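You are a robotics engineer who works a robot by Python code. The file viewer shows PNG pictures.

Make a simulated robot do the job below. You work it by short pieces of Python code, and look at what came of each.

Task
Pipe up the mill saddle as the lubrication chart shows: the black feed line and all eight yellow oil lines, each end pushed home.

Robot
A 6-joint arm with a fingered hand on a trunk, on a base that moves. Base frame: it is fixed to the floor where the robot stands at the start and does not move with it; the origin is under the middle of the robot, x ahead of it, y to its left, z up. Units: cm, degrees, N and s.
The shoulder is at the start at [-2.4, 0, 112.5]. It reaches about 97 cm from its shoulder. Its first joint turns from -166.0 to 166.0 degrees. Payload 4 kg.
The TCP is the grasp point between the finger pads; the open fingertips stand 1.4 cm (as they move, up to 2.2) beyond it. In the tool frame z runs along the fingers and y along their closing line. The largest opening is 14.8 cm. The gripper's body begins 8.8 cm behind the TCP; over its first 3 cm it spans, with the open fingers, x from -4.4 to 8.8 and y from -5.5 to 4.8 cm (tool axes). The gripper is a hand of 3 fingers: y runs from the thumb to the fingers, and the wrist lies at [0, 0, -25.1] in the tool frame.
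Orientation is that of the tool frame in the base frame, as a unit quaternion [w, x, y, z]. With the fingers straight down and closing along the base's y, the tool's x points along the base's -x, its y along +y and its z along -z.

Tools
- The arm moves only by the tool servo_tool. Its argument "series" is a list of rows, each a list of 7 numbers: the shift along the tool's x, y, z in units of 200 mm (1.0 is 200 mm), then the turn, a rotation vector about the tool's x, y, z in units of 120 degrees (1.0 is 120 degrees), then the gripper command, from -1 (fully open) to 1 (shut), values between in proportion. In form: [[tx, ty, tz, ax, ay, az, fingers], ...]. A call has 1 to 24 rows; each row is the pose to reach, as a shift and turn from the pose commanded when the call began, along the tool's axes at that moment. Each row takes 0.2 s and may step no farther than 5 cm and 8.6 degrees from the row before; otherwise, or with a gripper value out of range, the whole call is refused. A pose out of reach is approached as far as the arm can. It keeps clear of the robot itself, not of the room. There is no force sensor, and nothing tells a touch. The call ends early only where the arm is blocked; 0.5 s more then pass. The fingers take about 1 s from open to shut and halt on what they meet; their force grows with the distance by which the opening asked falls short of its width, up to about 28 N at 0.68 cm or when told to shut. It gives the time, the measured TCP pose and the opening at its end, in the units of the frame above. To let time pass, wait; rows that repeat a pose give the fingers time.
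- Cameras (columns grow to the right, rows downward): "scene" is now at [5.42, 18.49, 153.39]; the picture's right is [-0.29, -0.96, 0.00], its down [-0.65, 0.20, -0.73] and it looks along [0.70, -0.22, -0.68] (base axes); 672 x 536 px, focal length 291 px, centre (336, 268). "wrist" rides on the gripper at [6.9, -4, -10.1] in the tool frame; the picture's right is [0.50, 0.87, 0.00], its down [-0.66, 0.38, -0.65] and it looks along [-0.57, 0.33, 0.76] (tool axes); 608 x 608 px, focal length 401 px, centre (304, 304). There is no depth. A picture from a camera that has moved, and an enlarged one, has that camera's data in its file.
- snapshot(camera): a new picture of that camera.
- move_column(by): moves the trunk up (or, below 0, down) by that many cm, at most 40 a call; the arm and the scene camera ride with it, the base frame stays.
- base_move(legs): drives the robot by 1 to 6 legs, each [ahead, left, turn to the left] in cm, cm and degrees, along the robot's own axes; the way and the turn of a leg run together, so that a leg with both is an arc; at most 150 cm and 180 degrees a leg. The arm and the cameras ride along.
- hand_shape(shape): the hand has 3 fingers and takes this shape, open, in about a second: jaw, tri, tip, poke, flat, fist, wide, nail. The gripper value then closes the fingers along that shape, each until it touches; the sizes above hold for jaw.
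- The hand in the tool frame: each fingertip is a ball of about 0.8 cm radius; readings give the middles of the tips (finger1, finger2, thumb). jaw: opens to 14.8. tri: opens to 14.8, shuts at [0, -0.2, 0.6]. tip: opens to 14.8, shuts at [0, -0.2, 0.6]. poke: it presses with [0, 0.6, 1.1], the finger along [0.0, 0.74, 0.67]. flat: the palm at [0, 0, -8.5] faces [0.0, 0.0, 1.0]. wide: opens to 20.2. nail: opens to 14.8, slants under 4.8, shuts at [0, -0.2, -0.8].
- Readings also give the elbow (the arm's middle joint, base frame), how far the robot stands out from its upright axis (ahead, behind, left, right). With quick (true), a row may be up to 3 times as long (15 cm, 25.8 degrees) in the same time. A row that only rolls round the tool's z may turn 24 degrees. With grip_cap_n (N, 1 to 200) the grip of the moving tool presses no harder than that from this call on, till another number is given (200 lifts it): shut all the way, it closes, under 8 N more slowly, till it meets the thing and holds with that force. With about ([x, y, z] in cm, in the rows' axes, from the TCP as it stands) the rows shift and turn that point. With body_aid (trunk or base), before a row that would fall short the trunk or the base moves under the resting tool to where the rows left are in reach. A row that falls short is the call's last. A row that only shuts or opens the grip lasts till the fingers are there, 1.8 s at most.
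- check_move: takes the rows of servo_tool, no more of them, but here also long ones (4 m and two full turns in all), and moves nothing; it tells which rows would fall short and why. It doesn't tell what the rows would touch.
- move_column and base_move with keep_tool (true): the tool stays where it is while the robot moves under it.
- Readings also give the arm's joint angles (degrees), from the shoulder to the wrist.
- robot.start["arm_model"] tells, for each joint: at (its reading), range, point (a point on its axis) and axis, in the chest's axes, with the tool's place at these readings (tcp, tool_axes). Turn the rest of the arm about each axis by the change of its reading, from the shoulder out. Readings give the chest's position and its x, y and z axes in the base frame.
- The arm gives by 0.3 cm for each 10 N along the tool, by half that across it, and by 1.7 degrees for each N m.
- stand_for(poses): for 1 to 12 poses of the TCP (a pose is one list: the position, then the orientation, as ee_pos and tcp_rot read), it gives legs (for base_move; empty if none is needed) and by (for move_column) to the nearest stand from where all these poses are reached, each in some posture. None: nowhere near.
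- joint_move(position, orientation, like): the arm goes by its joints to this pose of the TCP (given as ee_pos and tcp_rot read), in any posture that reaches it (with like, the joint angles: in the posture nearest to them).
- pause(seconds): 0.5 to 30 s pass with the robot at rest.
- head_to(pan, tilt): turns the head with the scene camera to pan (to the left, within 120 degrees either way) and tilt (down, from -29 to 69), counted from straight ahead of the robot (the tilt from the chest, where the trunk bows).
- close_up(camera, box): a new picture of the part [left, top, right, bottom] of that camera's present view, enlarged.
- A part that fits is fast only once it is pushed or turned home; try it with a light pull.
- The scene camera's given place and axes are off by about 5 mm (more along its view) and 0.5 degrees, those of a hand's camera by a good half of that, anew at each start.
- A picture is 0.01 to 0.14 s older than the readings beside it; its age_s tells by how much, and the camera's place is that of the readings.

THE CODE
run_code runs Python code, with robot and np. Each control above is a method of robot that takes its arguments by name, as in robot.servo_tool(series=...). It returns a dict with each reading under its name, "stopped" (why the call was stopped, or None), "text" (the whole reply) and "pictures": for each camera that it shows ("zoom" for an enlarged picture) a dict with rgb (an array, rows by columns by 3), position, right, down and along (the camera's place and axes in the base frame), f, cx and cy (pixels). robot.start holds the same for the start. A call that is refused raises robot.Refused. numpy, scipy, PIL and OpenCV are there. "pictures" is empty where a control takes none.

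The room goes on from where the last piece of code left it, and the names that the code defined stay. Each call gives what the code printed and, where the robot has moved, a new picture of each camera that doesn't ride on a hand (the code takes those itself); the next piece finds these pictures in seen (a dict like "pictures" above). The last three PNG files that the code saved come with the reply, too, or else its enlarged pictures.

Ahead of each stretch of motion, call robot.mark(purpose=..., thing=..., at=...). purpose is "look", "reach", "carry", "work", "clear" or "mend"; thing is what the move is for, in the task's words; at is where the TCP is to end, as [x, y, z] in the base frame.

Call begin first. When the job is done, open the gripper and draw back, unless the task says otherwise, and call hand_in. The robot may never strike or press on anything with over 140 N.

Request:
begin()

```text
The code runs in /workdir/runs/start0.
t: 0.0
ee_pos: [29.51, 17.85, 120.77]
tcp_rot: [0.0, 0.001, 1.0, 0.0]
width: 14.79
shape: jaw
fingertips: [[7.13, 4.14, 0.58], [-7.17, 4.12, 0.49], [-0.01, -8.2, 0.72]]
joint angles: [-33.2, -9.0, 0.0, 105.8, -4.3, 76.9, -56.1]
elbow: [0.95, -1.2, 150.08]
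trunk travel left (down, up): [-27.5, 4.2]
robot x, y, heading: [0.17, 0.32, -0.3]
stands out: [37.8, 27.8, 35.5, 26.0]
chest position: [-5.32, 0.02, 112.94]
chest axes: [[0.9912, 0.0, -0.1322], [0.0, 1.0, 0.0], [0.1322, 0.0, 0.9912]]
head pan, tilt: [-17.1, 42.7]
at 0 s; pictures: scene
```

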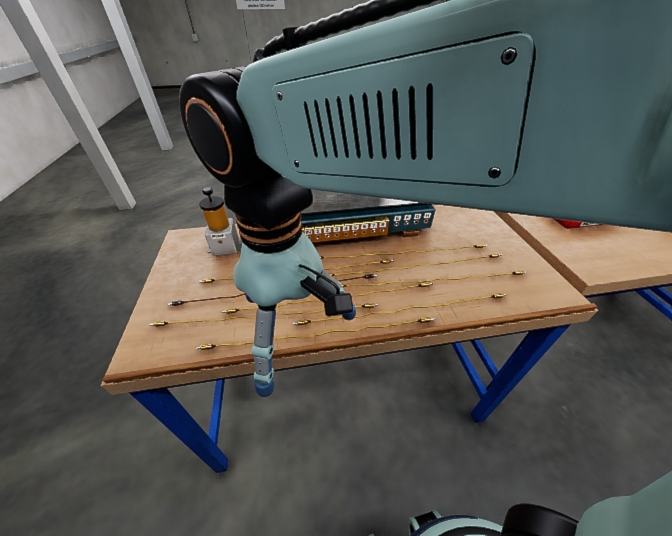

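```python
import json, os
print({k:(v if k not in('pictures',) else None) for k,v in robot.start.items()})
from PIL import Image
def save(p,name):
    Image.fromarray(np.asarray(p['rgb']).astype(np.uint8)).save(name)
r=robot.close_up(camera='scene',box=[290,170,450,298])
save(r['pictures']['zoom'],'a.png')
print({k:v for k,v in r['pictures']['zoom'].items() if k!='rgb'}, r['pictures']['zoom']['rgb'].shape)
r=robot.close_up(camera='scene',box=[130,170,370,360])
save(r['pictures']['zoom'],'b.png')
r=robot.snapshot(camera='wrist')
save(r['pictures']['wrist'],'c.png')
print({k:v for k,v in r['pictures']['wrist'].items() if k!='rgb'})
```

```text
{'stopped': None, 'text': 't: 0.0\nee_pos: [29.51, 17.85, 120.77]\ntcp_rot: [0.0, 0.001, 1.0, 0.0]\nwidth: 14.79\nshape: jaw\nfingertips: [[7.13, 4.14, 0.58], [-7.17, 4.12, 0.49], [-0.01, -8.2, 0.72]]\njoint angles: [-33.2, -9.0, 0.0, 105.8, -4.3, 76.9, -56.1]\nelbow: [0.95, -1.2, 150.08]\ntrunk travel left (down, up): [-27.5, 4.2]\nrobot x, y, heading: [0.17, 0.32, -0.3]\nstands out: [37.8, 27.8, 35.5, 26.0]\nchest position: [-5.32, 0.02, 112.94]\nchest axes: [[0.9912, 0.0, -0.1322], [0.0, 1.0, 0.0], [0.1322, 0.0, 0.9912]]\nhead pan, tilt: [-17.1, 42.7]', 't': 0.0, 'ee_pos': [29.51, 17.85, 120.77], 'tcp_rot': [0.0, 0.001, 1.0, 0.0], 'width': 14.79, 'shape': 'jaw', 'fingertips': [[7.13, 4.14, 0.58], [-7.17, 4.12, 0.49], [-0.01, -8.2, 0.72]], 'joint angles': [-33.2, -9.0, 0.0, 105.8, -4.3, 76.9, -56.1], 'elbow': [0.95, -1.2, 150.08], 'trunk travel left (down, up)': [-27.5, 4.2], 'robot x, y, heading': [0.17, 0.32, -0.3], 'stands out': [37.8, 27.8, 35.5, 26.0], 'chest position': [-5.32, 0.02, 112.94], 'chest axes': [[0.9912, 0.0, -0.1322], [0.0, 1.0, 0.0], [0.1322, 0.0, 0.9912]], 'head pan, tilt': [-17.1, 42.7], 'pictures': None, 'arm_model':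 {'at': [-33.2, -9.05, 0.0, 105.77, -4.28, 76.94, -56.06], 'range': [[-164.0, 164.0], [-84.0, 118.0], [0.0, 0.0], [2.0, 147.0], [-164.0, 164.0], [-115.0, 115.0], [-172.0, 172.0]], 'point': [[3.0, 0.0, -16.75], [3.0, 0.0, 0.0], [1.52, -0.97, 11.09], [1.21, -1.17, 37.57], [10.78, 5.09, 40.05], [30.31, 17.87, 37.3], [31.24, 17.87, 30.36]], 'axis': [[0.0, 0.0, -1.0], [-0.5475, 0.8368, 0.0], [0.0, 0.0, 0.0], [-0.5475, 0.8368, 0.0], [0.8311, 0.5437, -0.1171], [-0.5533, 0.8297, -0.0741], [0.1325, -0.0002, -0.9912]], 'slides': [False, False, False, False, False, False, False], 'tcp': [33.63, 17.86, 12.46], 'tool_axes': [[-0.9912, 0.0001, -0.1325], [0.0001, 1.0, -0.0001], [0.1325, -0.0002, -0.9912]]}}
{'position': array([  5.42,  18.49, 153.39]), 'right': array([-0.2935, -0.956 ,  0.    ]), 'down': array([-0.6485,  0.1991, -0.7347]), 'along': array([ 0.7024, -0.2156, -0.6784]), 'f': 1219.5, 'cx': 193.6, 'cy': 410.4, 'age_s': 0.09} (536, 672, 3)
{'position': array([ 22.81,  13.87, 131.04]), 'right': array([-0.4995,  0.8664, -0.0018]), 'down': array([0.6549, 0.3788, 0.6539]), 'along': array([ 0.5672,  0.3254, -0.7566]), 'f': 401.4, 'cx': 304.0, 'cy': 304.0, 'age_s': 0.083}
at 0 s; pictures: a.png, b.png, c.png
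```

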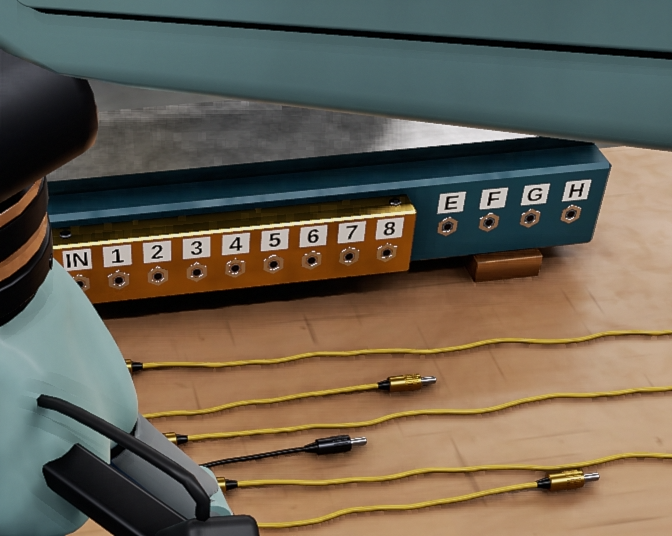

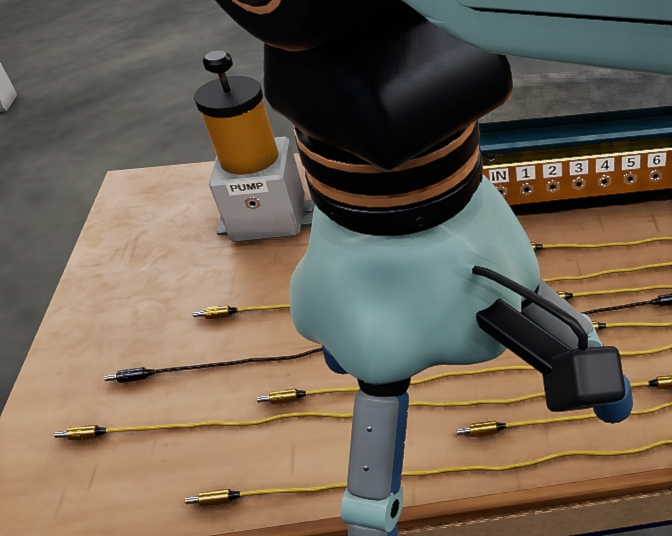

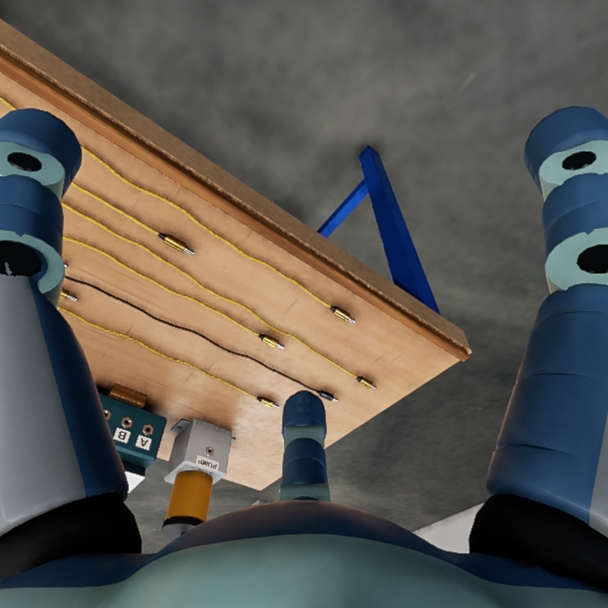

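```python
import cv2
from scipy.spatial.transform import Rotation as Rot
np.set_printoptions(precision=2,suppress=True,linewidth=160)
def ray(p,u,v):
    d=np.array(p['along'])+np.array(p['right'])*(u-p['cx'])/p['f']+np.array(p['down'])*(v-p['cy'])/p['f']
    return np.array(p['position'],float),d/np.linalg.norm(d)
def tri(rays):
    A=np.zeros((3,3));b=np.zeros(3)
    for o,d in rays:
        M=np.eye(3)-np.outer(d,d);A+=M;b+=M@o
    x=np.linalg.solve(A,b)
    return x,[float(np.linalg.norm(np.cross(x-o,d))) for o,d in rays]
def onz(p,u,v,z):
    o,d=ray(p,u,v);return o+d*(z-o[2])/d[2]
def proj(p,X):
    d=np.array(X)-p['position'];z=d@p['along']
    return np.array([p['cx']+p['f']*(d@p['right'])/z,p['cy']+p['f']*(d@p['down'])/z])
S0=robot.close_up(camera='scene',box=[130,170,370,360])['pictures']['zoom']
W0=robot.snapshot(camera='wrist')['pictures']['wrist']
for a,b in [((209,498),(343,315)),((80,433),(367,382)),((133,375),(328,396)),((214,312),(268,402)),((281,397),(272,341)),((253,203),(210,452)),((482,429),(176,243))]:
    print(tri([ray(S0,*a),ray(W0,*b)]))
r=robot.close_up(camera='wrist',box=[60,330,260,530]);save(r['pictures']['zoom'],'a.png')
r=robot.close_up(camera='scene',box=[400,170,672,380]);save(r['pictures']['zoom'],'b.png')
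r=robot.close_up(camera='scene',box=[200,0,320,96]);save(r['pictures']['zoom'],'c.png')
```

```text
(array([54.64, 38.69, 87.49]), [0.16341855852665865, 0.16341855852667095])
(array([65.86, 51.01, 87.47]), [0.3135420660651752, 0.3135420660652])
(array([70.8 , 46.07, 89.02]), [0.26855878941017886, 0.26855878941016414])
(array([80.24, 38.97, 86.97]), [0.2936340551820858, 0.2936340551820934])
(array([64.17, 31.81, 88.21]), [0.22135460185266853, 0.22135460185265327])
(array([91.31, 33.02, 93.18]), [0.3052435398766474, 0.30524353987663605])
(array([50.61, 13.52, 93.28]), [0.10506277510517545, 0.10506277510515893])
at 0 s; pictures: a.png, b.png, c.png
```

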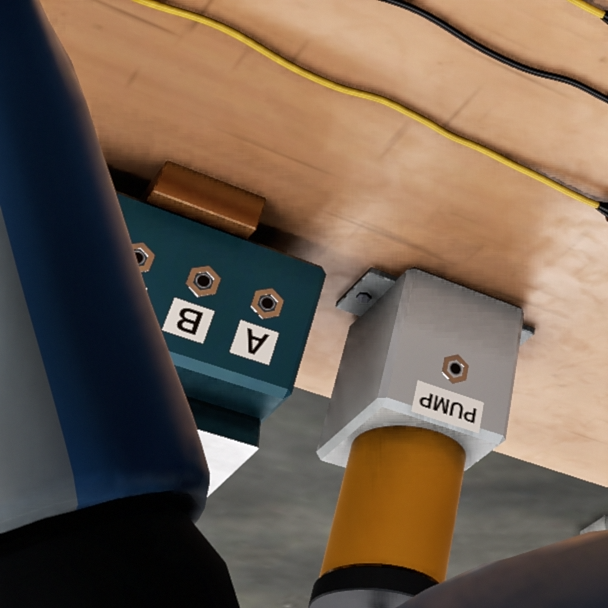

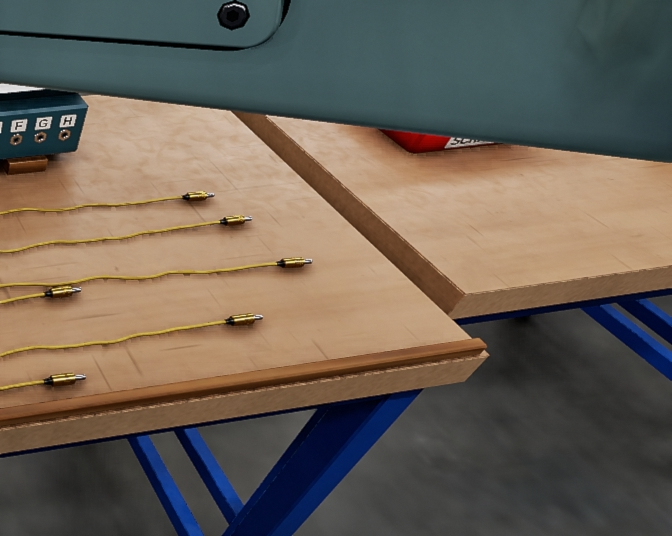

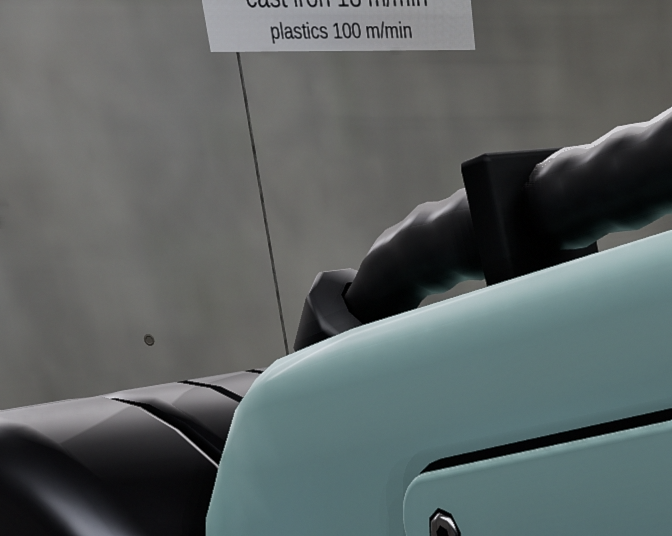

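```python
S=robot.start['pictures']['scene']
for n,uv in dict(nl=(103,382),nr=(597,308),fl=(168,230),fr=(496,212),legL=(222,470),legR=(478,420)).items():
    print(n,onz(S,*uv,87 if not n.startswith('leg') else 0))
ends=[(206,346),(426,320),(159,324),(499,296),(302,322),(369,306),(229,311),(519,273),(176,303),(371,276),(207,280),(480,246),(494,256),(425,284),(386,261)]
for e in ends: print(e,onz(S,*e,87.5))
Z=robot.close_up(camera='scene',box=[290,170,450,298])['pictures']['zoom']
for n,uv in {'IN':(81,283),'1':(119,280),'4':(235,268),'8':(386,253),'E':(447,226),'H':(571,213)}.items():
    print(n,onz(Z,*uv,93.2))
r=robot.close_up(camera='scene',box=[186,334,226,358]);save(r['pictures']['zoom'],'a.png');P=r['pictures']['zoom'];print(P['rgb'].shape,P['f'])
r=robot.close_up(camera='wrist',box=[150,215,200,265]);save(r['pictures']['zoom'],'b.png');print(r['pictures']['zoom']['f'])
```

```text
nl [52.38 61.6  87.  ]
nr [ 35.26 -70.54  87.  ]
fl [114.41  53.82  87.  ]
fr [ 87.72 -77.82  87.  ]
legL [52.86 56.81  0.  ]
legR [ 37.31 -64.98   0.  ]
(206, 346) [55.09 38.4  87.5 ]
(426, 320) [ 45.78 -20.21  87.5 ]
(159, 324) [66.2  50.95 87.5 ]
(499, 296) [ 47.27 -45.86  87.5 ]
(302, 322) [55.28 13.07 87.5 ]
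(369, 306) [55.16 -6.87 87.5 ]
(229, 311) [65.25 32.31 87.5 ]
(519, 273) [ 53.75 -59.03  87.5 ]
(176, 303) [72.94 47.16 87.5 ]
(371, 276) [ 66.66 -12.17  87.5 ]
(207, 280) [80.33 38.58 87.5 ]
(480, 246) [ 69.55 -55.91  87.5 ]
(494, 256) [ 63.36 -57.    87.5 ]
(425, 284) [ 58.32 -27.06  87.5 ]
(386, 261) [ 71.99 -19.86  87.5 ]
IN [85.18  3.67 93.2 ]
1 [84.66  0.59 93.2 ]
4 [83.44 -9.07 93.2 ]
8 [ 81.72 -21.95  93.2 ]
E [ 83.88 -28.65  93.2 ]
H [ 82.51 -40.    93.2 ]
(536, 672, 3) 4659.4
4881.1
at 0 s; pictures: a.png, b.png
```

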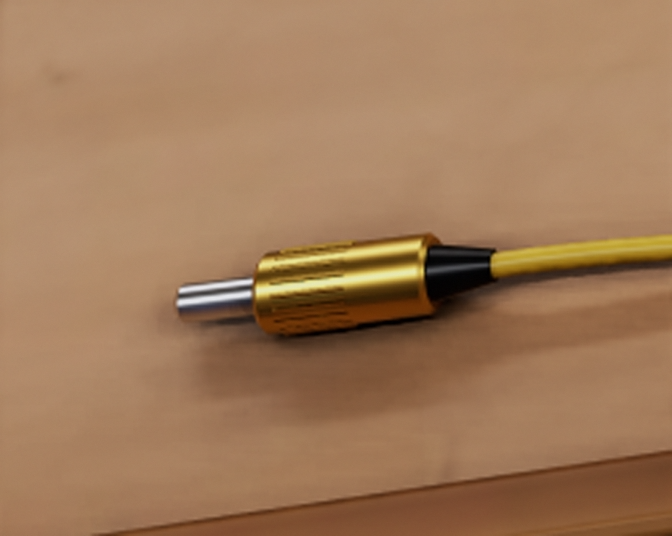

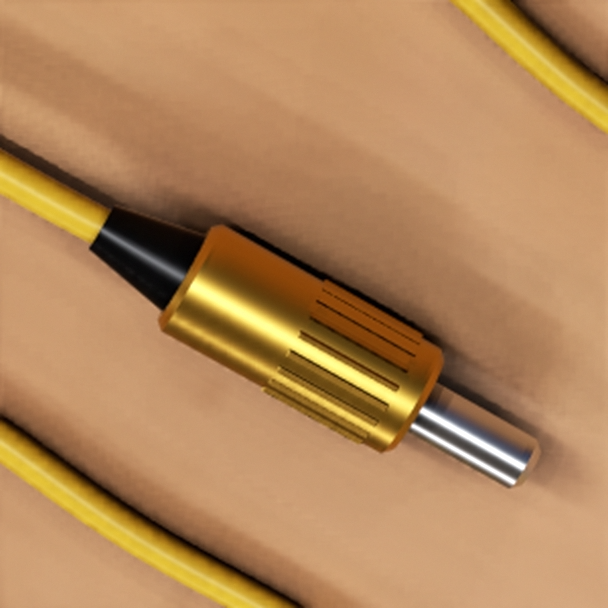

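```python
from scipy.spatial.transform import Slerp
def q2R(q): return Rot.from_quat([q[1],q[2],q[3],q[0]])
def R2q(R):
    x,y,z,w=R.as_quat();return [float(w),float(x),float(y),float(z)]
RD=Rot.from_matrix(np.array([[-1,0,0],[0,1,0],[0,0,-1.]]))
def Ryaw(a): return Rot.from_euler('z',a,degrees=True)*RD
class St: pass
st=St(); st.p=np.array(robot.start['ee_pos']); st.R=q2R(robot.start['tcp_rot']); st.g=-1.; st.r=robot.start
def sync(r):
    st.p=np.array(r['ee_pos'],float); st.R=q2R(r['tcp_rot']); st.r=r
def show(r):
    print('t',r['t'],'pos',r['ee_pos'],'w',r['width'],'tips',r['fingertips'],'j',r['joint angles'],'stop',r['stopped'])
def rows_of(poses):
    out=[]
    for p,R,g in poses:
        d=st.R.inv().apply(np.array(p)-st.p)/20.
        a=(st.R.inv()*R).as_rotvec(degrees=True)/120.
        out.append([float(x) for x in d]+[float(x) for x in a]+[float(np.clip(g,-1,1))])
    return out
def send(poses,verbose=True,**kw):
    r=None
    for i in range(0,len(poses),24):
        ch=poses[i:i+24]
        r=robot.servo_tool(series=rows_of(ch),**kw)
        st.p=np.array(ch[-1][0],float);st.R=ch[-1][1];st.g=ch[-1][2];st.r=r
        if r['stopped']:
            print('STOPPED',r['text']);sync(r);break
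    if verbose:
        show(r); print('  err',np.array(r['ee_pos'])-st.p,(q2R(r['tcp_rot'])*st.R.inv()).as_rotvec(degrees=True))
    return r
def plan(wps,vmax=4.0,wmax=8.0,smooth=True,start=None):
    """wps: list of (p,R,g); rounded polyline from the commanded pose, eased at both ends"""
    s0=start or (st.p,st.R,st.g)
    P=[np.array(s0[0],float)]+[np.array(w[0],float) for w in wps]
    Rs=[s0[1]]+[w[1] for w in wps]; G=[s0[2]]+[w[2] for w in wps]
    T=[0]
    for i in range(len(wps)):
        T.append(T[-1]+max(np.linalg.norm(P[i+1]-P[i])/vmax,np.degrees((Rs[i].inv()*Rs[i+1]).magnitude())/wmax,1e-3))
    T=np.array(T);P=np.array(P);sl=Slerp(T,Rot.concatenate(Rs))
    L=T[-1]; n=int(np.ceil(L+(1.5 if smooth else 0)))
    w=np.ones(n)
    if smooth and n>=4: w[0]=.5;w[-1]=.3;w[-2]=.7
    elif smooth and n>=2: w[-1]=.5
    ts=np.clip(np.cumsum(w)/w.sum()*L,0,L)
    out=[]
    for k,t in enumerate(ts):
        h=min(0.6,t,L-t)
        tt=np.linspace(t-h,t+h,7)
        p=np.array([np.interp(tt,T,P[:,j]).mean() for j in range(3)])
        out.append((p,sl(t),float(np.interp(t,T,G))))
    return out
def gfor(w): return 1-2*w/14.8
tgt=np.array([52,-16,108.])
ps=plan([(tgt,Ryaw(-97.4),gfor(3.0))])
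print(len(ps)); print(robot.check_move(series=rows_of(ps))['text'])
robot.mark(purpose='reach',thing='black feed line, right end',at=tgt.tolist())
r=send(ps); print(r['text'])
save(robot.snapshot(camera='wrist')['pictures']['wrist'],'c.png')
```

```text
14
every row is in reach
fingertips at the last pose, as now bent (base frame): [[57.1, -9.4, 107.5], [55.3, -23.5, 107.5], [44.0, -14.9, 107.5]]
t 3.3 pos [52.26, -15.95, 108.2] w 3.23 tips [[2.06, 1.23, 0.57], [-1.94, 1.27, 0.55], [-0.04, -2.51, 0.54]] j [17.2, 25.2, 0.0, 78.4, 2.5, 69.1, -10.7] stop None
  err [0.26 0.05 0.2 ] [0.09 0.08 0.11]
t: 3.3
ee_pos: [52.26, -15.95, 108.2]
tcp_rot: [-0.001, 0.751, 0.661, 0.0]
width: 3.23
shape: jaw
fingertips: [[2.06, 1.23, 0.57], [-1.94, 1.27, 0.55], [-0.04, -2.51, 0.54]]
joint angles: [17.2, 25.2, 0.0, 78.4, 2.5, 69.1, -10.7]
elbow: [20.25, -5.54, 142.01]
joints allow a turn about the tool's z of: [180.0, -160.0]
trunk travel left (down, up): [-27.5, 4.2]
robot x, y, heading: [0.17, 0.32, -0.3]
stands out: [57.2, 27.8, 35.5, 26.0]
chest position: [-5.32, 0.02, 112.94]
chest axes: [[0.9912, 0.0, -0.1322], [0.0, 1.0, 0.0], [0.1322, 0.0, 0.9912]]
head pan, tilt: [-17.1, 42.7]
at 3 s; pictures: scene, c.png
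```

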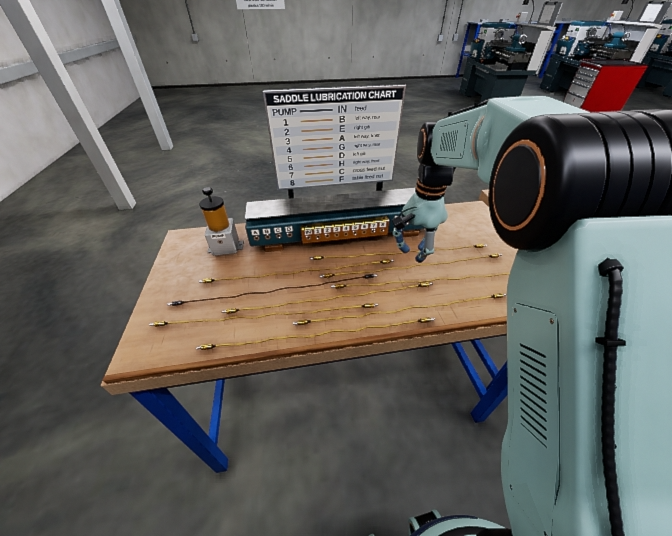

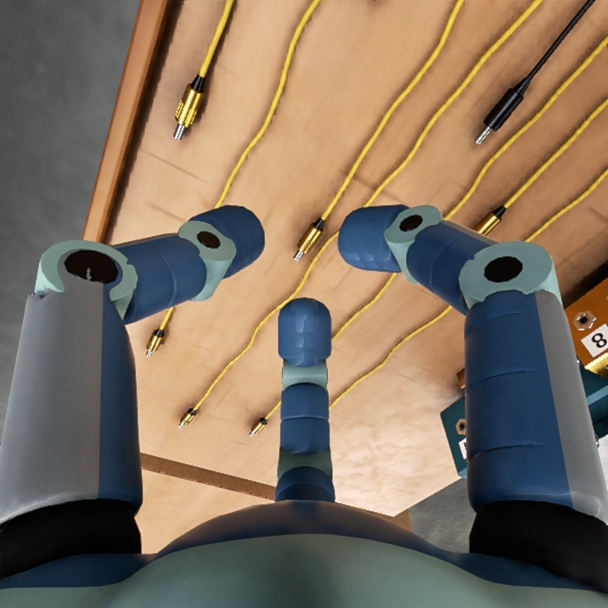

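```python
def zoom(cam,box,name=None):
    p=robot.close_up(camera=cam,box=[float(b) for b in box])['pictures']['zoom']
    if name: save(p,name)
    return p
def snap(cam,name=None):
    p=robot.snapshot(camera=cam)['pictures'][cam]
    if name: save(p,name)
    return p
zoom('scene',[255,78,415,205],'a.png')
Z1=zoom('scene',[195,180,405,330],'b.png')
H1=zoom('scene',[380,185,470,270],'c.png')
```

```text
at 3 s; pictures: a.png, b.png, c.png
```

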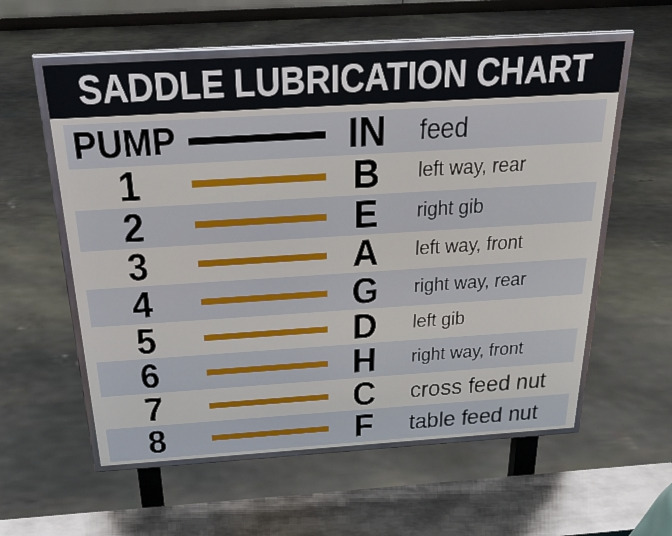

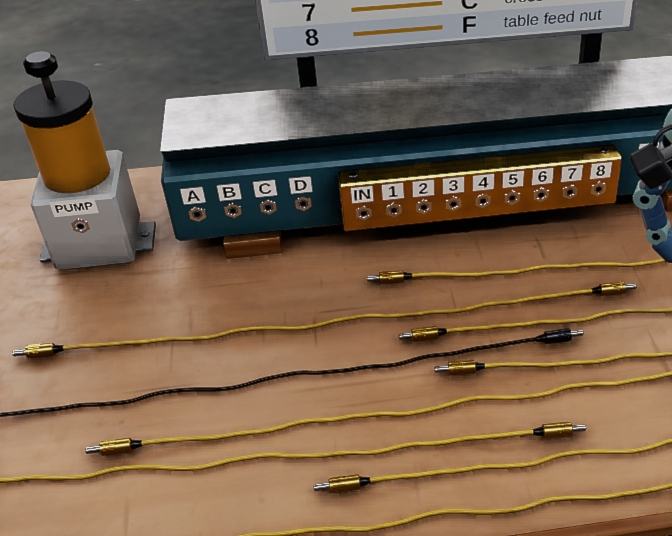

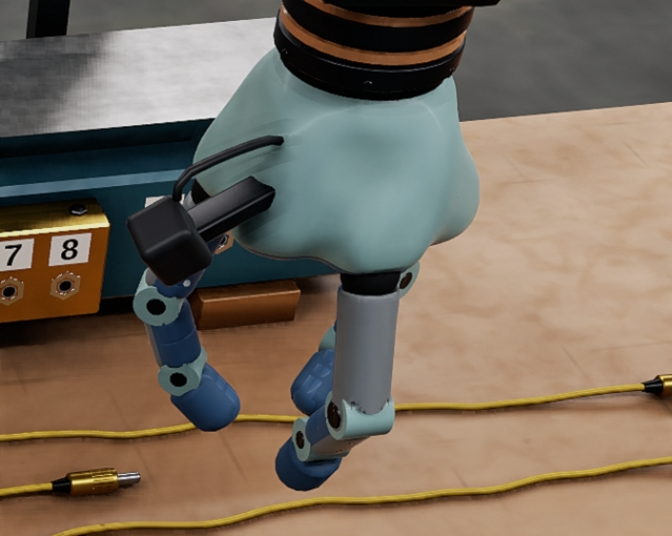

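```python
W1=snap('wrist'); r1=st.r
def totool(X,r): return q2R(r['tcp_rot']).inv().apply(np.array(X)-r['ee_pos'])
for a,b in [((157,306),(503,269)),((178,379),(412,222)),((332,413),(91,266)),((300,439),(209,240))]:
    X,e=tri([ray(H1,*a),ray(W1,*b)]);print(totool(X,r1),e)
Rt=q2R(r1['tcp_rot'])
print('cam in tool',totool(W1['position'],r1),Rt.inv().apply(W1['right']),Rt.inv().apply(W1['down']),Rt.inv().apply(W1['along']))
for t in r1['fingertips']: print(proj(W1,Rt.apply(t)+r1['ee_pos']),proj(H1,Rt.apply(t)+r1['ee_pos']))
S1=snap('scene')
for a,b in [((371,276),(504,108)),((426,320),(190,104)),((425,284),(310,237)),((499,296),(156,341)),((519,273),(188,416)),((494,256),(259,426))]:
    print(tri([ray(S1,*a),ray(W1,*b)]))
print(tri([ray(Z1,598,190),ray(W1,585,319)]))
zoom('wrist',[500,260,608,368],'a.png')
zoom('scene',[295,212,395,252],'b.png')
zoom('scene',[205,205,305,260],'c.png')
```

```text
[ 5.84 -0.87 -6.68] [0.029608476897110467, 0.029608476897116712]
[ 4.2   0.17 -2.39] [0.1326427352812647, 0.1326427352812649]
[ 0.91 -5.26 -4.33] [0.36851137522943833, 0.3685113752294504]
[ 0.82 -3.41 -1.71] [0.32580672936840427, 0.3258067293683875]
cam in tool [  6.96  -4.06 -10.22] [ 0.5   0.87 -0.  ] [-0.66  0.38 -0.65] [-0.57  0.33  0.76]
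[371.01 245.07] [206.7  416.29]
[308.   325.19] [303.27 404.44]
[234.8  244.26] [293.46 471.49]
(array([ 63.46, -10.4 ,  91.12]), [0.16785147674746778, 0.16785147674746495])
(array([ 44.8 , -18.8 ,  89.14]), [0.4086411118209385, 0.40864111182092827])
(array([ 56.22, -24.78,  90.04]), [0.4488629832796632, 0.4488629832796651])
(array([ 46.56, -44.57,  88.08]), [0.5323298804799479, 0.5323298804799423])
(array([ 52.96, -57.79,  87.88]), [0.5510802736391586, 0.5510802736391459])
(array([ 62.31, -55.67,  88.18]), [0.4025050272847803, 0.4025050272847838])
(array([ 75.73, -18.91,  97.43]), [0.32547325527419757, 0.3254732552742197])
at 3 s; pictures: a.png, b.png, c.png
```

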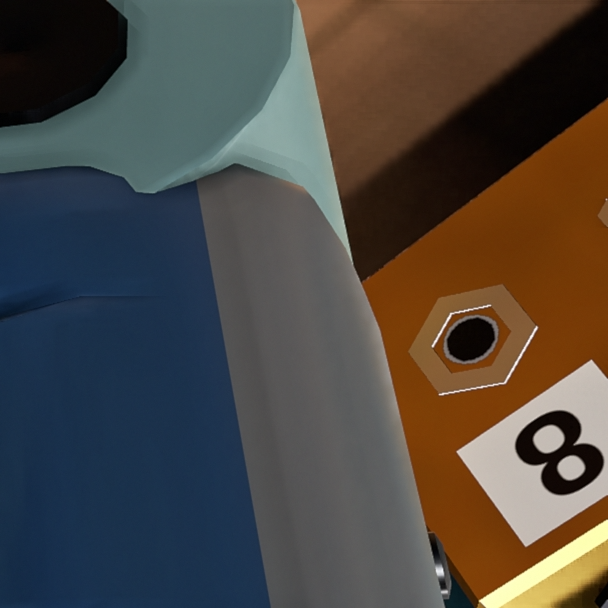

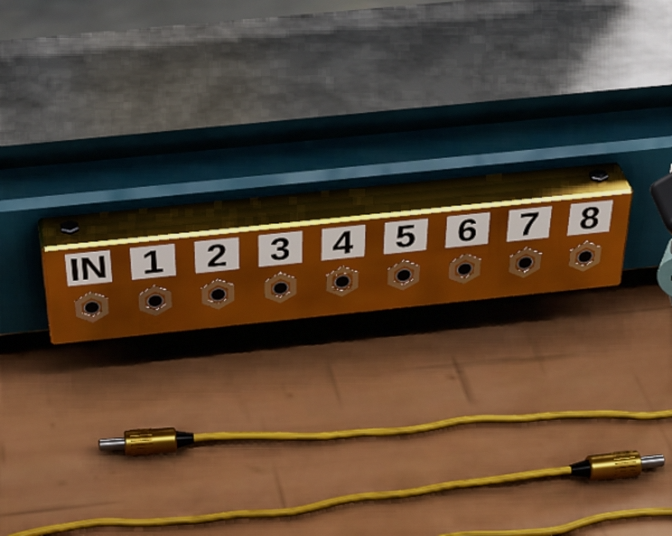

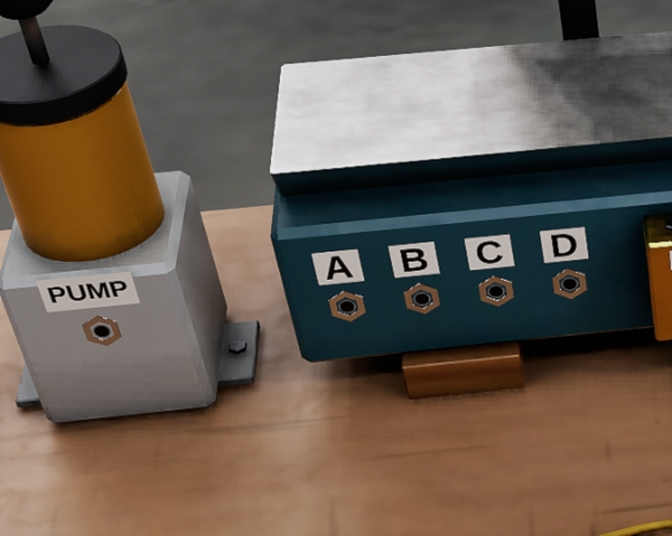

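```python
AM=robot.start['arm_model']; IDX=[0,1,3,4,5,6]
q0=np.array(AM['at'])[IDX]; PT=np.array(AM['point'])[IDX]; AX=np.array(AM['axis'])[IDX]; AX/=np.linalg.norm(AX,axis=1)[:,None]
LIM=np.array(AM['range'])[IDX]
Tt=np.array(AM['tool_axes']); 
Rc0=np.array(robot.start['chest axes']).T; pc0=np.array(robot.start['chest position'])
print(Rc0@Tt.T, Rc0@np.array(AM['tcp'])+pc0)
R0c=Rot.from_matrix(Tt.T); p0c=np.array(AM['tcp'])
def fk(q,pc,Rc,full=False):
    R=np.eye(3);t=np.zeros(3);pts=[]
    for i in range(6):
        pts.append(Rc@(R@PT[i]+t)+pc)
        Ri=Rot.from_rotvec(AX[i]*np.radians(q[i]-q0[i])).as_matrix()
        t=R@(PT[i]-Ri@PT[i])+t;R=R@Ri
    p=Rc@(R@p0c+t)+pc;Rr=Rot.from_matrix(Rc@R@R0c.as_matrix())
    return (p,Rr,pts) if full else (p,Rr)
q1=np.array(r1['joint angles'])[IDX]
p,R=fk(q1,pc0,Rc0);print(p,R2q(R),r1['ee_pos'],r1['tcp_rot'])
from scipy.optimize import least_squares
def ik(p,R,qi,pc,Rc):
    def f(q):
        a,b=fk(q,pc,Rc);return np.r_[a-p,(b*R.inv()).as_rotvec()*25]
    s=least_squares(f,qi,method='lm');return s.x,np.linalg.norm(s.fun)
# grip frame: columns fwd,left,up of the plug -> tool orientation. finger1 (tool azimuth 30 deg) rides on top/front
def Rgrip(az,th=50.,roll=0.,pitch=0.,front=30.):
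    t=np.radians(th);a=np.radians(front)
    z=np.array([np.sin(t),0,-np.cos(t)]);f=np.array([np.cos(t),0,np.sin(t)]);s=np.cross(z,f)
    x=np.cos(a)*f-np.sin(a)*s;y=np.sin(a)*f+np.cos(a)*s
    return Rot.from_euler('ZYX',[az,-pitch,roll],degrees=True)*Rot.from_matrix(np.c_[x,y,z])
HB=-7.4; FW=np.array([np.cos(np.radians(HB)),np.sin(np.radians(HB)),0]);LF=np.array([-FW[1],FW[0],0]);UP=np.array([0,0,1.])
def B(d,l,z): return d*FW+l*LF+z*UP
print('base front',onz(S,425,517,30),onz(S,425,517,60))
for (bd,bl,dz) in [(17,5,0),(20,8,0)]:
    Rb=Rot.from_euler('z',HB,degrees=True).as_matrix()
    pc=B(bd,bl,dz)+Rb@(pc0-[0.17,0.32,0]);Rc=Rb@Rc0
    print('stand',bd,bl,dz)
    for n,d,l,z,az,ro in [('PUMP',84,44.5,94.5,0,0),('A',84,32.5,94.5,0,0),('D',84,21,94.5,0,0),('IN',81,14.6,94.5,0,0),('1',81,11.4,94.5,0,25),('4',81,2,94.5,0,25),('4',81,2,94.5,0,0),('8',81,-11,94.5,0,25),('E',84,-17.6,94.5,0,0),('H',84,-29,94.5,0,0),
        ('blkR',67,-3.5,88.5,-90,0),('blkL',66,56,88.5,90,0),('L9L',76,10,88.5,90,0),('L9R',76,-46,88.5,-90,0),('L1R',48,-14,88.5,-90,0),('L1L',50,45,88.5,90,0),('L2L',53,20,88.5,90,0),('L2R',53,-39,88.5,-90,0),('L3L',59,59,88.5,90,0),('L3R',55,0,88.5,-90,0),('L5R',61,-52,88.5,-90,0)]:
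        q,e=ik(B(d,l,z),Rgrip(HB+az,50,ro),np.array([0,30,80,-az*0.7,-40,60.]),pc,Rc)
        print(n,np.round(q),round(e,2))
```

```text
[[-1.  0.  0.]
 [ 0.  1. -0.]
 [-0. -0. -1.]] [ 29.66  17.88 120.84]
[ 52.37 -15.88 108.26] [2.6601257720542063e-05, 0.7504060769735195, 0.6609763678012293, 0.0009798682970630435] [52.26, -15.95, 108.2] [-0.001, 0.751, 0.661, 0.0]
base front [ 10.91 -13.38  30.  ] [ 9.58 -5.64 60.  ]
stand 17 5 0
PUMP [-38.  54.  67. 103. -33. -22.] 0.0
A [-29.  44.  87.  80. -25.  -2.] 0.0
D [-18.  38.  98.  51. -20.  21.] 0.0
IN [-12.  33. 108.  29. -21.  39.] 0.0
1 [  0.  34. 110. -34. -29. 110.] 0.0
4 [ 11.  35. 108. -52. -33. 121.] 0.0
4 [  3.  32. 110.  -8. -20.  66.] 0.0
8 [ 25.  40.  99. -74. -39. 135.] 0.0
E [ 24.  41.  93. -67. -22. 112.] 0.0
H [ 34.  48.  78. -92. -28. 132.] 0.0
blkR [-12.  46.  95. 121. -63.  25.] 0.0
blkL [ -32.   54.   77. -106.  -39.  121.] 0.0
L9L [  13.   57.   69. -126.  -72.  108.] 0.0
L9R [ 27.  69.  44. 123. -50. -22.] 0.0
L1R [ -1.  32. 135.  95. -50.  54.] 0.0
L1L [-30.  37. 121. -73. -40.  77.] 0.0
L2L [   6.   35.  126. -105.  -53.   75.] 0.0
L2R [ 32.  40. 113.  78. -38.  34.] 0.0
L3L [-38.  50.  88. -93. -34. 111.] 0.0
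L3R [-19.  38. 118. 119. -60.  42.] 0.0
L5R [ 38.  54.  79. 100. -34.   1.] 0.0
stand 20 8 0
PUMP [-38.  47.  80.  92. -31.  -9.] 0.0
A [-28.  39.  97.  67. -25.  11.] 0.0
D [-16.  34. 107.  38. -22.  33.] 0.0
IN [ -9.  30. 116.  18. -24.  48.] 0.0
1 [  4.  32. 116. -37. -33. 110.] 0.0
4 [ 16.  33. 113. -55. -37. 119.] 0.0
4 [  7.  30. 116. -15. -24.  70.] 0.0
8 [ 30.  39. 102. -77. -42. 133.] 0.0
E [ 28.  39.  96. -68. -25. 110.] 0.0
H [ 38.  47.  80. -92. -31. 129.] 0.0
blkR [ -9.  42. 103. 117. -60.  29.] 0.0
blkL [-31.  49.  88. -98. -38. 110.] 0.0
L9L [  16.   54.   76. -127.  -72.  103.] 0.0
L9R [ 30.  66.  50. 121. -46. -20.] 0.0
L1R [  5.  32. 140.  86. -49.  60.] 0.0
L1L [-29.  35. 129. -69. -43.  70.] 0.0
L2L [  11.   34.  131. -107.  -53.   70.] 0.0
L2R [ 37.  40. 114.  70. -36.  38.] 0.0
L3L [-37.  46.  98. -85. -34. 100.] 0.0
L3R [-17.  35. 125. 114. -56.  46.] 0.0
L5R [ 43.  54.  80.  96. -31.   2.] 0.0
at 3 s; pictures: none, as the robot has not moved
```

```python
def Tbase(x,y,h): return Rot.from_euler('z',h,degrees=True),np.array([x,y,0.])
Ra,ta=Tbase(*r1['robot x, y, heading']); goal=B(18,5,0); Rb_,tb=Tbase(goal[0],goal[1],HB)
pw=np.array([67.3,-9.5,101.]);Rw=Rgrip(HB-90,50)
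pn=Ra.apply(Rb_.inv().apply(pw-tb))+ta; Rn=Ra*Rb_.inv()*Rw
qn,e=ik(pn,Rn,np.array([-12,46,95,121,-63,25.]),pc0,Rc0);print(pn,qn,e)
for s in np.linspace(0,1,9):
    p,R,pts=fk(q1+(qn-q1)*s,pc0,Rc0,True);print(p,pts[4],pts[2])
leg=Ra.inv().apply(tb-ta);print(leg)
```

```text
[ 50.1   -5.69 101.  ] [-14.69  32.74  94.64 127.15 -72.82  14.58] 1.6440792117865917e-14
[ 52.37 -15.88 108.26] [ 52.34 -15.91 133.32] [ 20.27  -5.71 142.07]
[ 61.06  -8.65 107.54] [ 53.28 -12.36 131.07] [ 21.08  -4.53 141.64]
[ 68.2   -3.63 108.94] [ 53.88  -8.69 128.88] [ 21.82  -3.26 141.2 ]
[ 73.12  -1.66 110.72] [ 54.13  -4.95 126.74] [ 22.46  -1.89 140.77]
[ 75.19  -2.41 111.29] [ 54.03  -1.18 124.67] [ 23.    -0.45 140.35]
[ 73.86  -4.67 109.85] [ 53.58   2.59 122.66] [ 23.44   1.07 139.93]
[ 68.91  -6.81 106.74] [ 52.79   6.32 120.73] [ 23.75   2.65 139.52]
[ 60.65  -7.41 103.22] [ 51.65   9.97 118.88] [ 23.95   4.28 139.12]
[ 50.1   -5.69 101.  ] [ 50.2   13.5  117.11] [ 24.02   5.96 138.73]
[18.31  2.42  0.  ]
at 3 s; pictures: none, as the robot has not moved
```

```python
robot.mark(purpose='reach',thing='black feed line, right end',at=pw.tolist())
like=[float(x) for x in [qn[0],qn[1],0,qn[2],qn[3],qn[4],qn[5]]]
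r=robot.joint_move(position=pn.tolist(),orientation=R2q(Rn),like=like);sync(r);show(r)
W2=snap('wrist','a.png');r2=r;S2=snap('scene','b.png')
r=robot.base_move(legs=[[float(leg[0]),float(leg[1]),-7.1]]);sync(r);print(r['text'])
W3=snap('wrist','c.png');r3=r;S3=snap('scene')
```

```text
t 7.1 pos [50.01, -5.59, 101.0] w 3.15 tips [[2.03, 1.01, 0.62], [-1.94, 1.27, 0.55], [-0.02, -2.28, 0.58]] j [-14.7, 32.8, 0.0, 94.5, 127.2, -72.9, 14.6] stop None
t: 8.9
ee_pos: [67.16, -10.34, 101.0]
tcp_rot: [0.378, 0.756, -0.501, 0.187]
width: 3.15
shape: jaw
fingertips: [[2.03, 1.01, 0.62], [-1.94, 1.27, 0.55], [-0.02, -2.28, 0.58]]
joint angles: [-14.7, 32.8, 0.0, 94.5, 127.2, -72.8, 14.4]
elbow: [42.57, 4.28, 138.46]
trunk travel left (down, up): [-27.5, 4.2]
robot x, y, heading: [18.36, 1.32, -7.1]
stands out: [59.8, 27.8, 35.5, 26.0]
chest position: [12.84, 2.02, 112.92]
chest axes: [[0.984, -0.1191, -0.1326], [0.1201, 0.9928, -0.0001], [0.1317, -0.0159, 0.9912]]
head pan, tilt: [-17.1, 42.7]
at 9 s; pictures: scene, a.png, b.png, c.png
```

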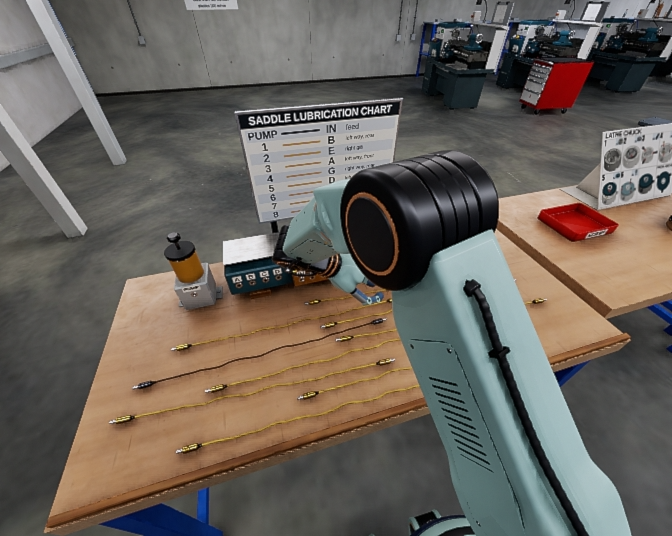

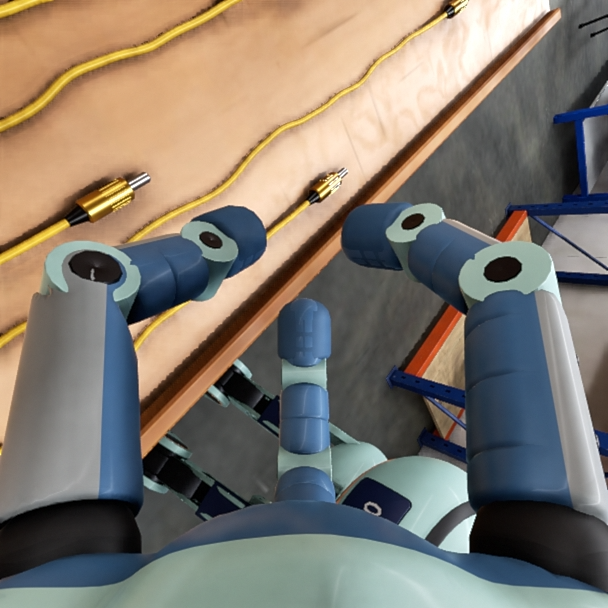

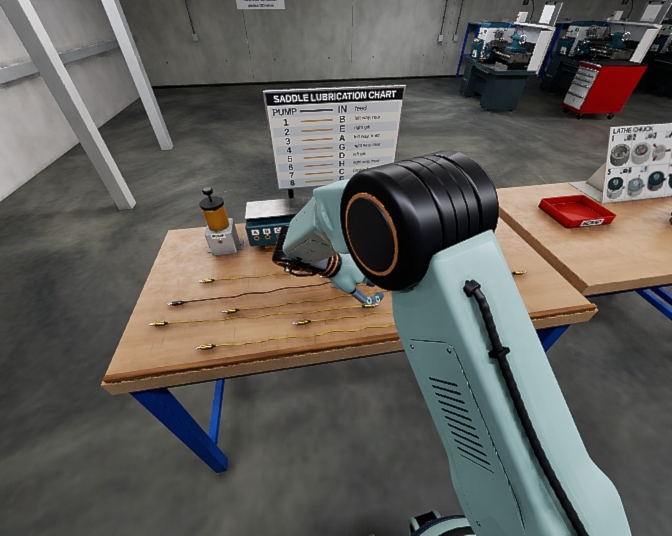

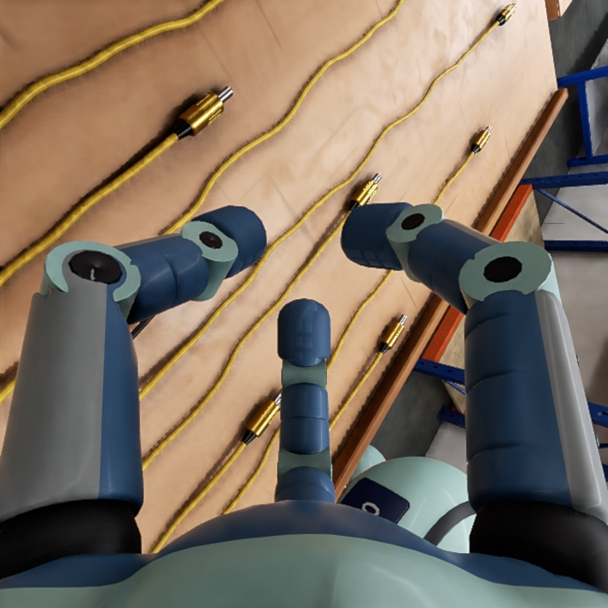

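```python
Za=zoom('wrist',[160,65,250,155],'a.png')
Zb=zoom('wrist',[220,370,310,460],'b.png')
Zc=zoom('scene',[295,285,405,372],'c.png')
print({k:v for k,v in Za.items() if k!='rgb'})
```

```text
{'position': array([ 74.72,  -5.99, 110.7 ]), 'right': array([-0.56, -0.49,  0.66]), 'down': array([-0.56,  0.82,  0.13]), 'along': array([-0.61, -0.3 , -0.74]), 'f': 2711.7, 'cx': 972.8, 'cy': 1614.6, 'age_s': 0.08}
at 9 s; pictures: a.png, b.png, c.png
```

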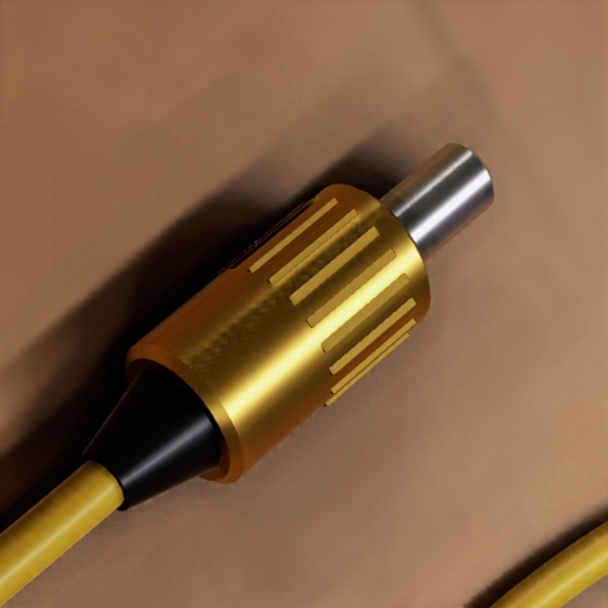

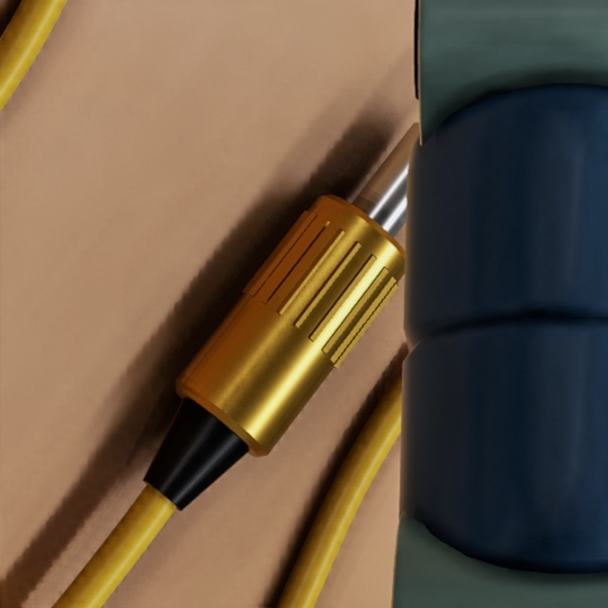

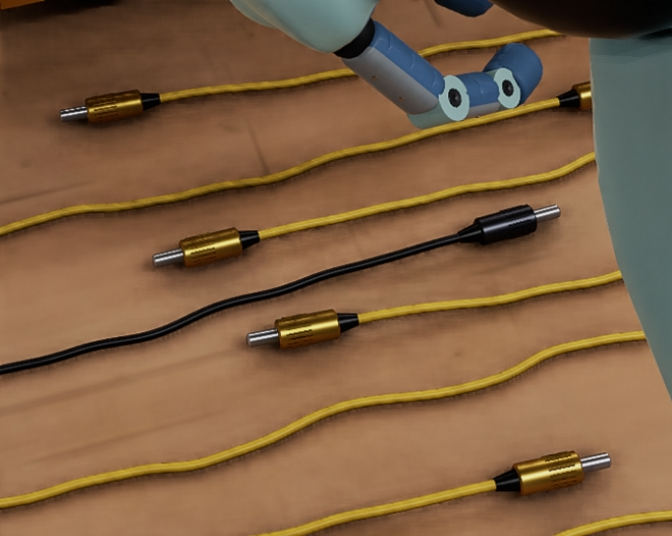

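```python
from scipy.spatial import ConvexHull
from scipy.ndimage import map_coordinates, gaussian_filter
SH=dict(rf=0.7,Lf=2.6,cf=0.08,rs=0.3,Ls=1.2,cs=0.06,rb0=0.48,rb1=0.26,Lb=1.0)
def pieces(s):
    return [[(-0.02,s['rs']),(s['Ls']-s['cs'],s['rs']),(s['Ls'],s['rs']-s['cs'])],
            [(-s['Lf'],s['rf']-s['cf']),(-s['Lf']+s['cf'],s['rf']),(-s['cf'],s['rf']),(0,s['rf']-s['cf'])],
            [(-s['Lf']-s['Lb'],s['rb1']),(-s['Lf'],s['rb0'])]]
def basis(u,ref=None):
    ref=np.array([0.13,0.21,1.]) if ref is None else ref
    a=np.cross(u,ref);a/=np.linalg.norm(a);return a,np.cross(u,a)
def projN(p,X):
    d=np.asarray(X)-p['position'];z=d@p['along']
    return np.stack([p['cx']+p['f']*(d@p['right'])/z,p['cy']+p['f']*(d@p['down'])/z],-1)
PH=np.linspace(0,2*np.pi,48,endpoint=False)
def verts(o,u,s,ref):
    a,b=basis(u,ref);ring=np.outer(np.cos(PH),a)+np.outer(np.sin(PH),b)
    return [np.concatenate([o+t*u+r*ring for t,r in pc]) for pc in pieces(s)]
def inside(X,o,u,s,eps=0.012):
    d=X-o;t=d@u;r=np.linalg.norm(d-t[...,None]*u,axis=-1);m=np.zeros(t.shape,bool)
    for pc in pieces(s):
        tt=[x[0] for x in pc];m|=(t>tt[0]+eps)&(t<tt[-1]-eps)&(r<np.interp(t,tt,[x[1] for x in pc])-eps)
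    return m
def samples(p,o,u,s,ref,ds=0.07):
    V=verts(o,u,s,ref);off=np.cumsum([0]+[len(v) for v in V]);I=[];J=[];Wt=[];N=[]
    sc=p['f']/((o-p['position'])@p['along'])
    for k,v in enumerate(V):
        uv=projN(p,v);h=ConvexHull(uv).vertices;acc=0
        for i,j in zip(h,np.roll(h,-1)):
            e=uv[j]-uv[i];L=np.linalg.norm(e)
            if L<1e-6: continue
            n=np.array([e[1],-e[0]])/L
            while acc<L:
                I.append(i+off[k]);J.append(j+off[k]);Wt.append(acc/L);N.append(n);acc+=ds*sc
            acc-=L
    I,J,Wt,N=map(np.array,(I,J,Wt,N));A=np.concatenate(V);X=A[I]*(1-Wt[:,None])+A[J]*Wt[:,None]
    d=p['position']-X;d/=np.linalg.norm(d,axis=1)[:,None]
    vis=~inside(X[:,None]+d[:,None]*np.arange(0.0,2.5,0.04)[None,:,None],o,u,s).any(1)
    return I[vis],J[vis],Wt[vis],N[vis],X[vis]
def labof(p):
    if 'lab' not in p:
        p['lab']=gaussian_filter(cv2.cvtColor(np.asarray(p['rgb']).astype(np.float32)/255,cv2.COLOR_RGB2Lab),(0.7,0.7,0))
    return p['lab']
def edge_search(p,uv,N,k):
    L=labof(p);ss=np.arange(-k-1,k+1.01,0.5);Tn=np.c_[-N[:,1],N[:,0]]
    pr=0
    for tt in(-1.5,0,1.5):
        Q=uv[:,None]+N[:,None]*ss[None,:,None]+Tn[:,None]*tt-0.5
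        pr=pr+np.stack([map_coordinates(L[...,c],[Q[...,1],Q[...,0]],order=1,mode='nearest') for c in range(3)],-1)/3
    g=np.linalg.norm(pr[:,4:]-pr[:,:-4],axis=-1);s2=ss[2:-2]
    sc=np.sqrt(g)*np.exp(-0.5*(s2/(k*0.9))**2);i=sc.argmax(1);ar=np.arange(len(i))
    for _ in range(4):
        lo=np.clip(i-1,0,len(s2)-1);hi=np.clip(i+1,0,len(s2)-1)
        i=np.where(g[ar,lo]>g[ar,i],lo,np.where(g[ar,hi]>g[ar,i],hi,i))
    ic=np.clip(i,1,len(s2)-2);a,b,c=g[ar,ic-1],g[ar,ic],g[ar,ic+1]
    off=s2[ic]+0.5*np.clip(0.5*(a-c)/np.minimum(a-2*b+c,-1e-6),-1,1)
    H,Wd=L.shape[:2];ok=(i==ic)&(uv[:,0]>3)&(uv[:,0]<Wd-3)&(uv[:,1]>3)&(uv[:,1]<H-3)
    w=np.clip((b-2.0)/6,0,1)*ok
    # drop edges of the blue fingers
    Q=uv+N*off[:,None]-0.5
    for sg in(-3,3):
        Qq=Q+N*sg;bb=map_coordinates(L[...,2],[Qq[:,1],Qq[:,0]],order=1,mode='nearest')
        if sg<0 and p.get('dropblue',True): w=w*(bb>-9)
    return off,w
def fitplug(pics,o,u,s=None,free=(),prior=None,ks=(0.35,0.25,0.15,0.1,0.06,0.04,0.03),mask=None):
    s=dict(s or SH);o=np.array(o,float);u=np.array(u,float)/np.linalg.norm(u)
    ref=np.eye(3)[np.argmin(abs(u))]
    for kk in ks:
        obs=[]
        for p in pics:
            I,J,Wt,N,X=samples(p,o,u,s,ref);uv=projN(p,X);sc=p['f']/((o-p['position'])@p['along'])
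            off,w=edge_search(p,uv,N,max(3,int(kk*sc)))
            if mask is not None: w=w*mask(p,X)
            obs.append((p,I,J,Wt,N,uv+N*off[:,None],w,sc))
        a,b=basis(u,ref)
        def un(x):
            uu=u+a*x[3]+b*x[4];ss=dict(s)
            for i,n in enumerate(free): ss[n]=s[n]+x[5+i]
            return o+x[:3],uu/np.linalg.norm(uu),ss
        def res(x):
            oo,uu,ss=un(x);A=np.concatenate(verts(oo,uu,ss,ref));R=[]
            for p,I,J,Wt,N,m,w,sc in obs:
                R.append(((projN(p,A[I]*(1-Wt[:,None])+A[J]*Wt[:,None])-m)*N).sum(1)/sc*w)
            return np.concatenate(R)
        fs=max(0.006,kk/6)
        def full(x):
            e=res(x)/fs;e=np.sign(e)*np.sqrt(np.log1p(e*e)+1e-12)
            return np.r_[e,prior(*un(x)[:2]) if prior else [],x[5:]/0.1,x[:3]/5]
        sol=least_squares(full,np.zeros(5+len(free)),method='lm',diff_step=None,max_nfev=150)
        e=res(sol.x);o,u,s=un(sol.x)
    w=np.concatenate([ob[6] for ob in obs]);good=(w>0.3)&(abs(e)<0.015*np.maximum(w,1e-3))
    return o,u,s,dict(n=len(w),good=int(good.sum()),rms=float(np.sqrt(np.mean((e[good]/w[good])**2))) if good.any() else 9)
def overlay(p,plugs=(),pts=(),name='a.png',s=None):
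    im=np.ascontiguousarray(np.asarray(p['rgb']).astype(np.uint8)).copy()
    for o,u in plugs:
        X=samples(p,o,u,s or SH,np.eye(3)[np.argmin(abs(u))],0.09)[4]
        for q in projN(p,X): cv2.circle(im,(int((q[0]-.5)*16),int((q[1]-.5)*16)),14,(0,255,0),-1,cv2.LINE_AA,4)
    for X in pts:
        q=proj(p,X);cv2.drawMarker(im,(int(round(q[0]-.5)),int(round(q[1]-.5))),(255,0,255),cv2.MARKER_CROSS,12,1)
    if name: Image.fromarray(im).save(name)
    return im
ZT=87.0
def flat(z): return lambda o,u: np.array([(o[2]-z)/0.003,u[2]/0.002])
def initplug(p,T,Bt,z):
    a=onz(p,*T,z);b=onz(p,*Bt,z);u=(a-b)/np.linalg.norm(a-b);print('len',np.linalg.norm(a-b))
    return a-u*SH['Ls'],u
for p,T,Bt,nm in[(Za,(470,168),(103,485),'a.png'),(Zb,(436,135),(163,495),'b.png')]:
    o,u=initplug(p,T,Bt,87.7)
    o,u,s,inf=fitplug([p],o,u,free=('rf','Lf','rs','Ls','rb0','rb1','Lb','cf','cs'),prior=flat(87.7))
    print(o,u,{k:round(v,3) for k,v in s.items()},inf);overlay(p,[(o,u)],name=nm,s=s)
```

```text
len 4.9309982597785345
[ 69.79 -20.5   87.7 ] [-0.14 -0.99 -0.  ] {'rf': np.float64(0.644), 'Lf': np.float64(2.559), 'cf': np.float64(0.028), 'rs': np.float64(0.142), 'Ls': np.float64(1.406), 'cs': np.float64(-0.01), 'rb0': np.float64(0.462), 'rb1': np.float64(0.32), 'Lb': np.float64(0.735)} {'n': 182, 'good': 144, 'rms': 0.005196538092554938}
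len 4.870541127961497
[53.27 -7.73 87.7 ] [-0.15 -0.99  0.  ] {'rf': np.float64(0.609), 'Lf': np.float64(2.642), 'cf': np.float64(0.009), 'rs': np.float64(0.209), 'Ls': np.float64(1.269), 'cs': np.float64(0.054), 'rb0': np.float64(0.473), 'rb1': np.float64(0.262), 'Lb': np.float64(0.914)} {'n': 193, 'good': 123, 'rms': 0.0064495062792503015}
at 9 s; pictures: a.png, b.png
```

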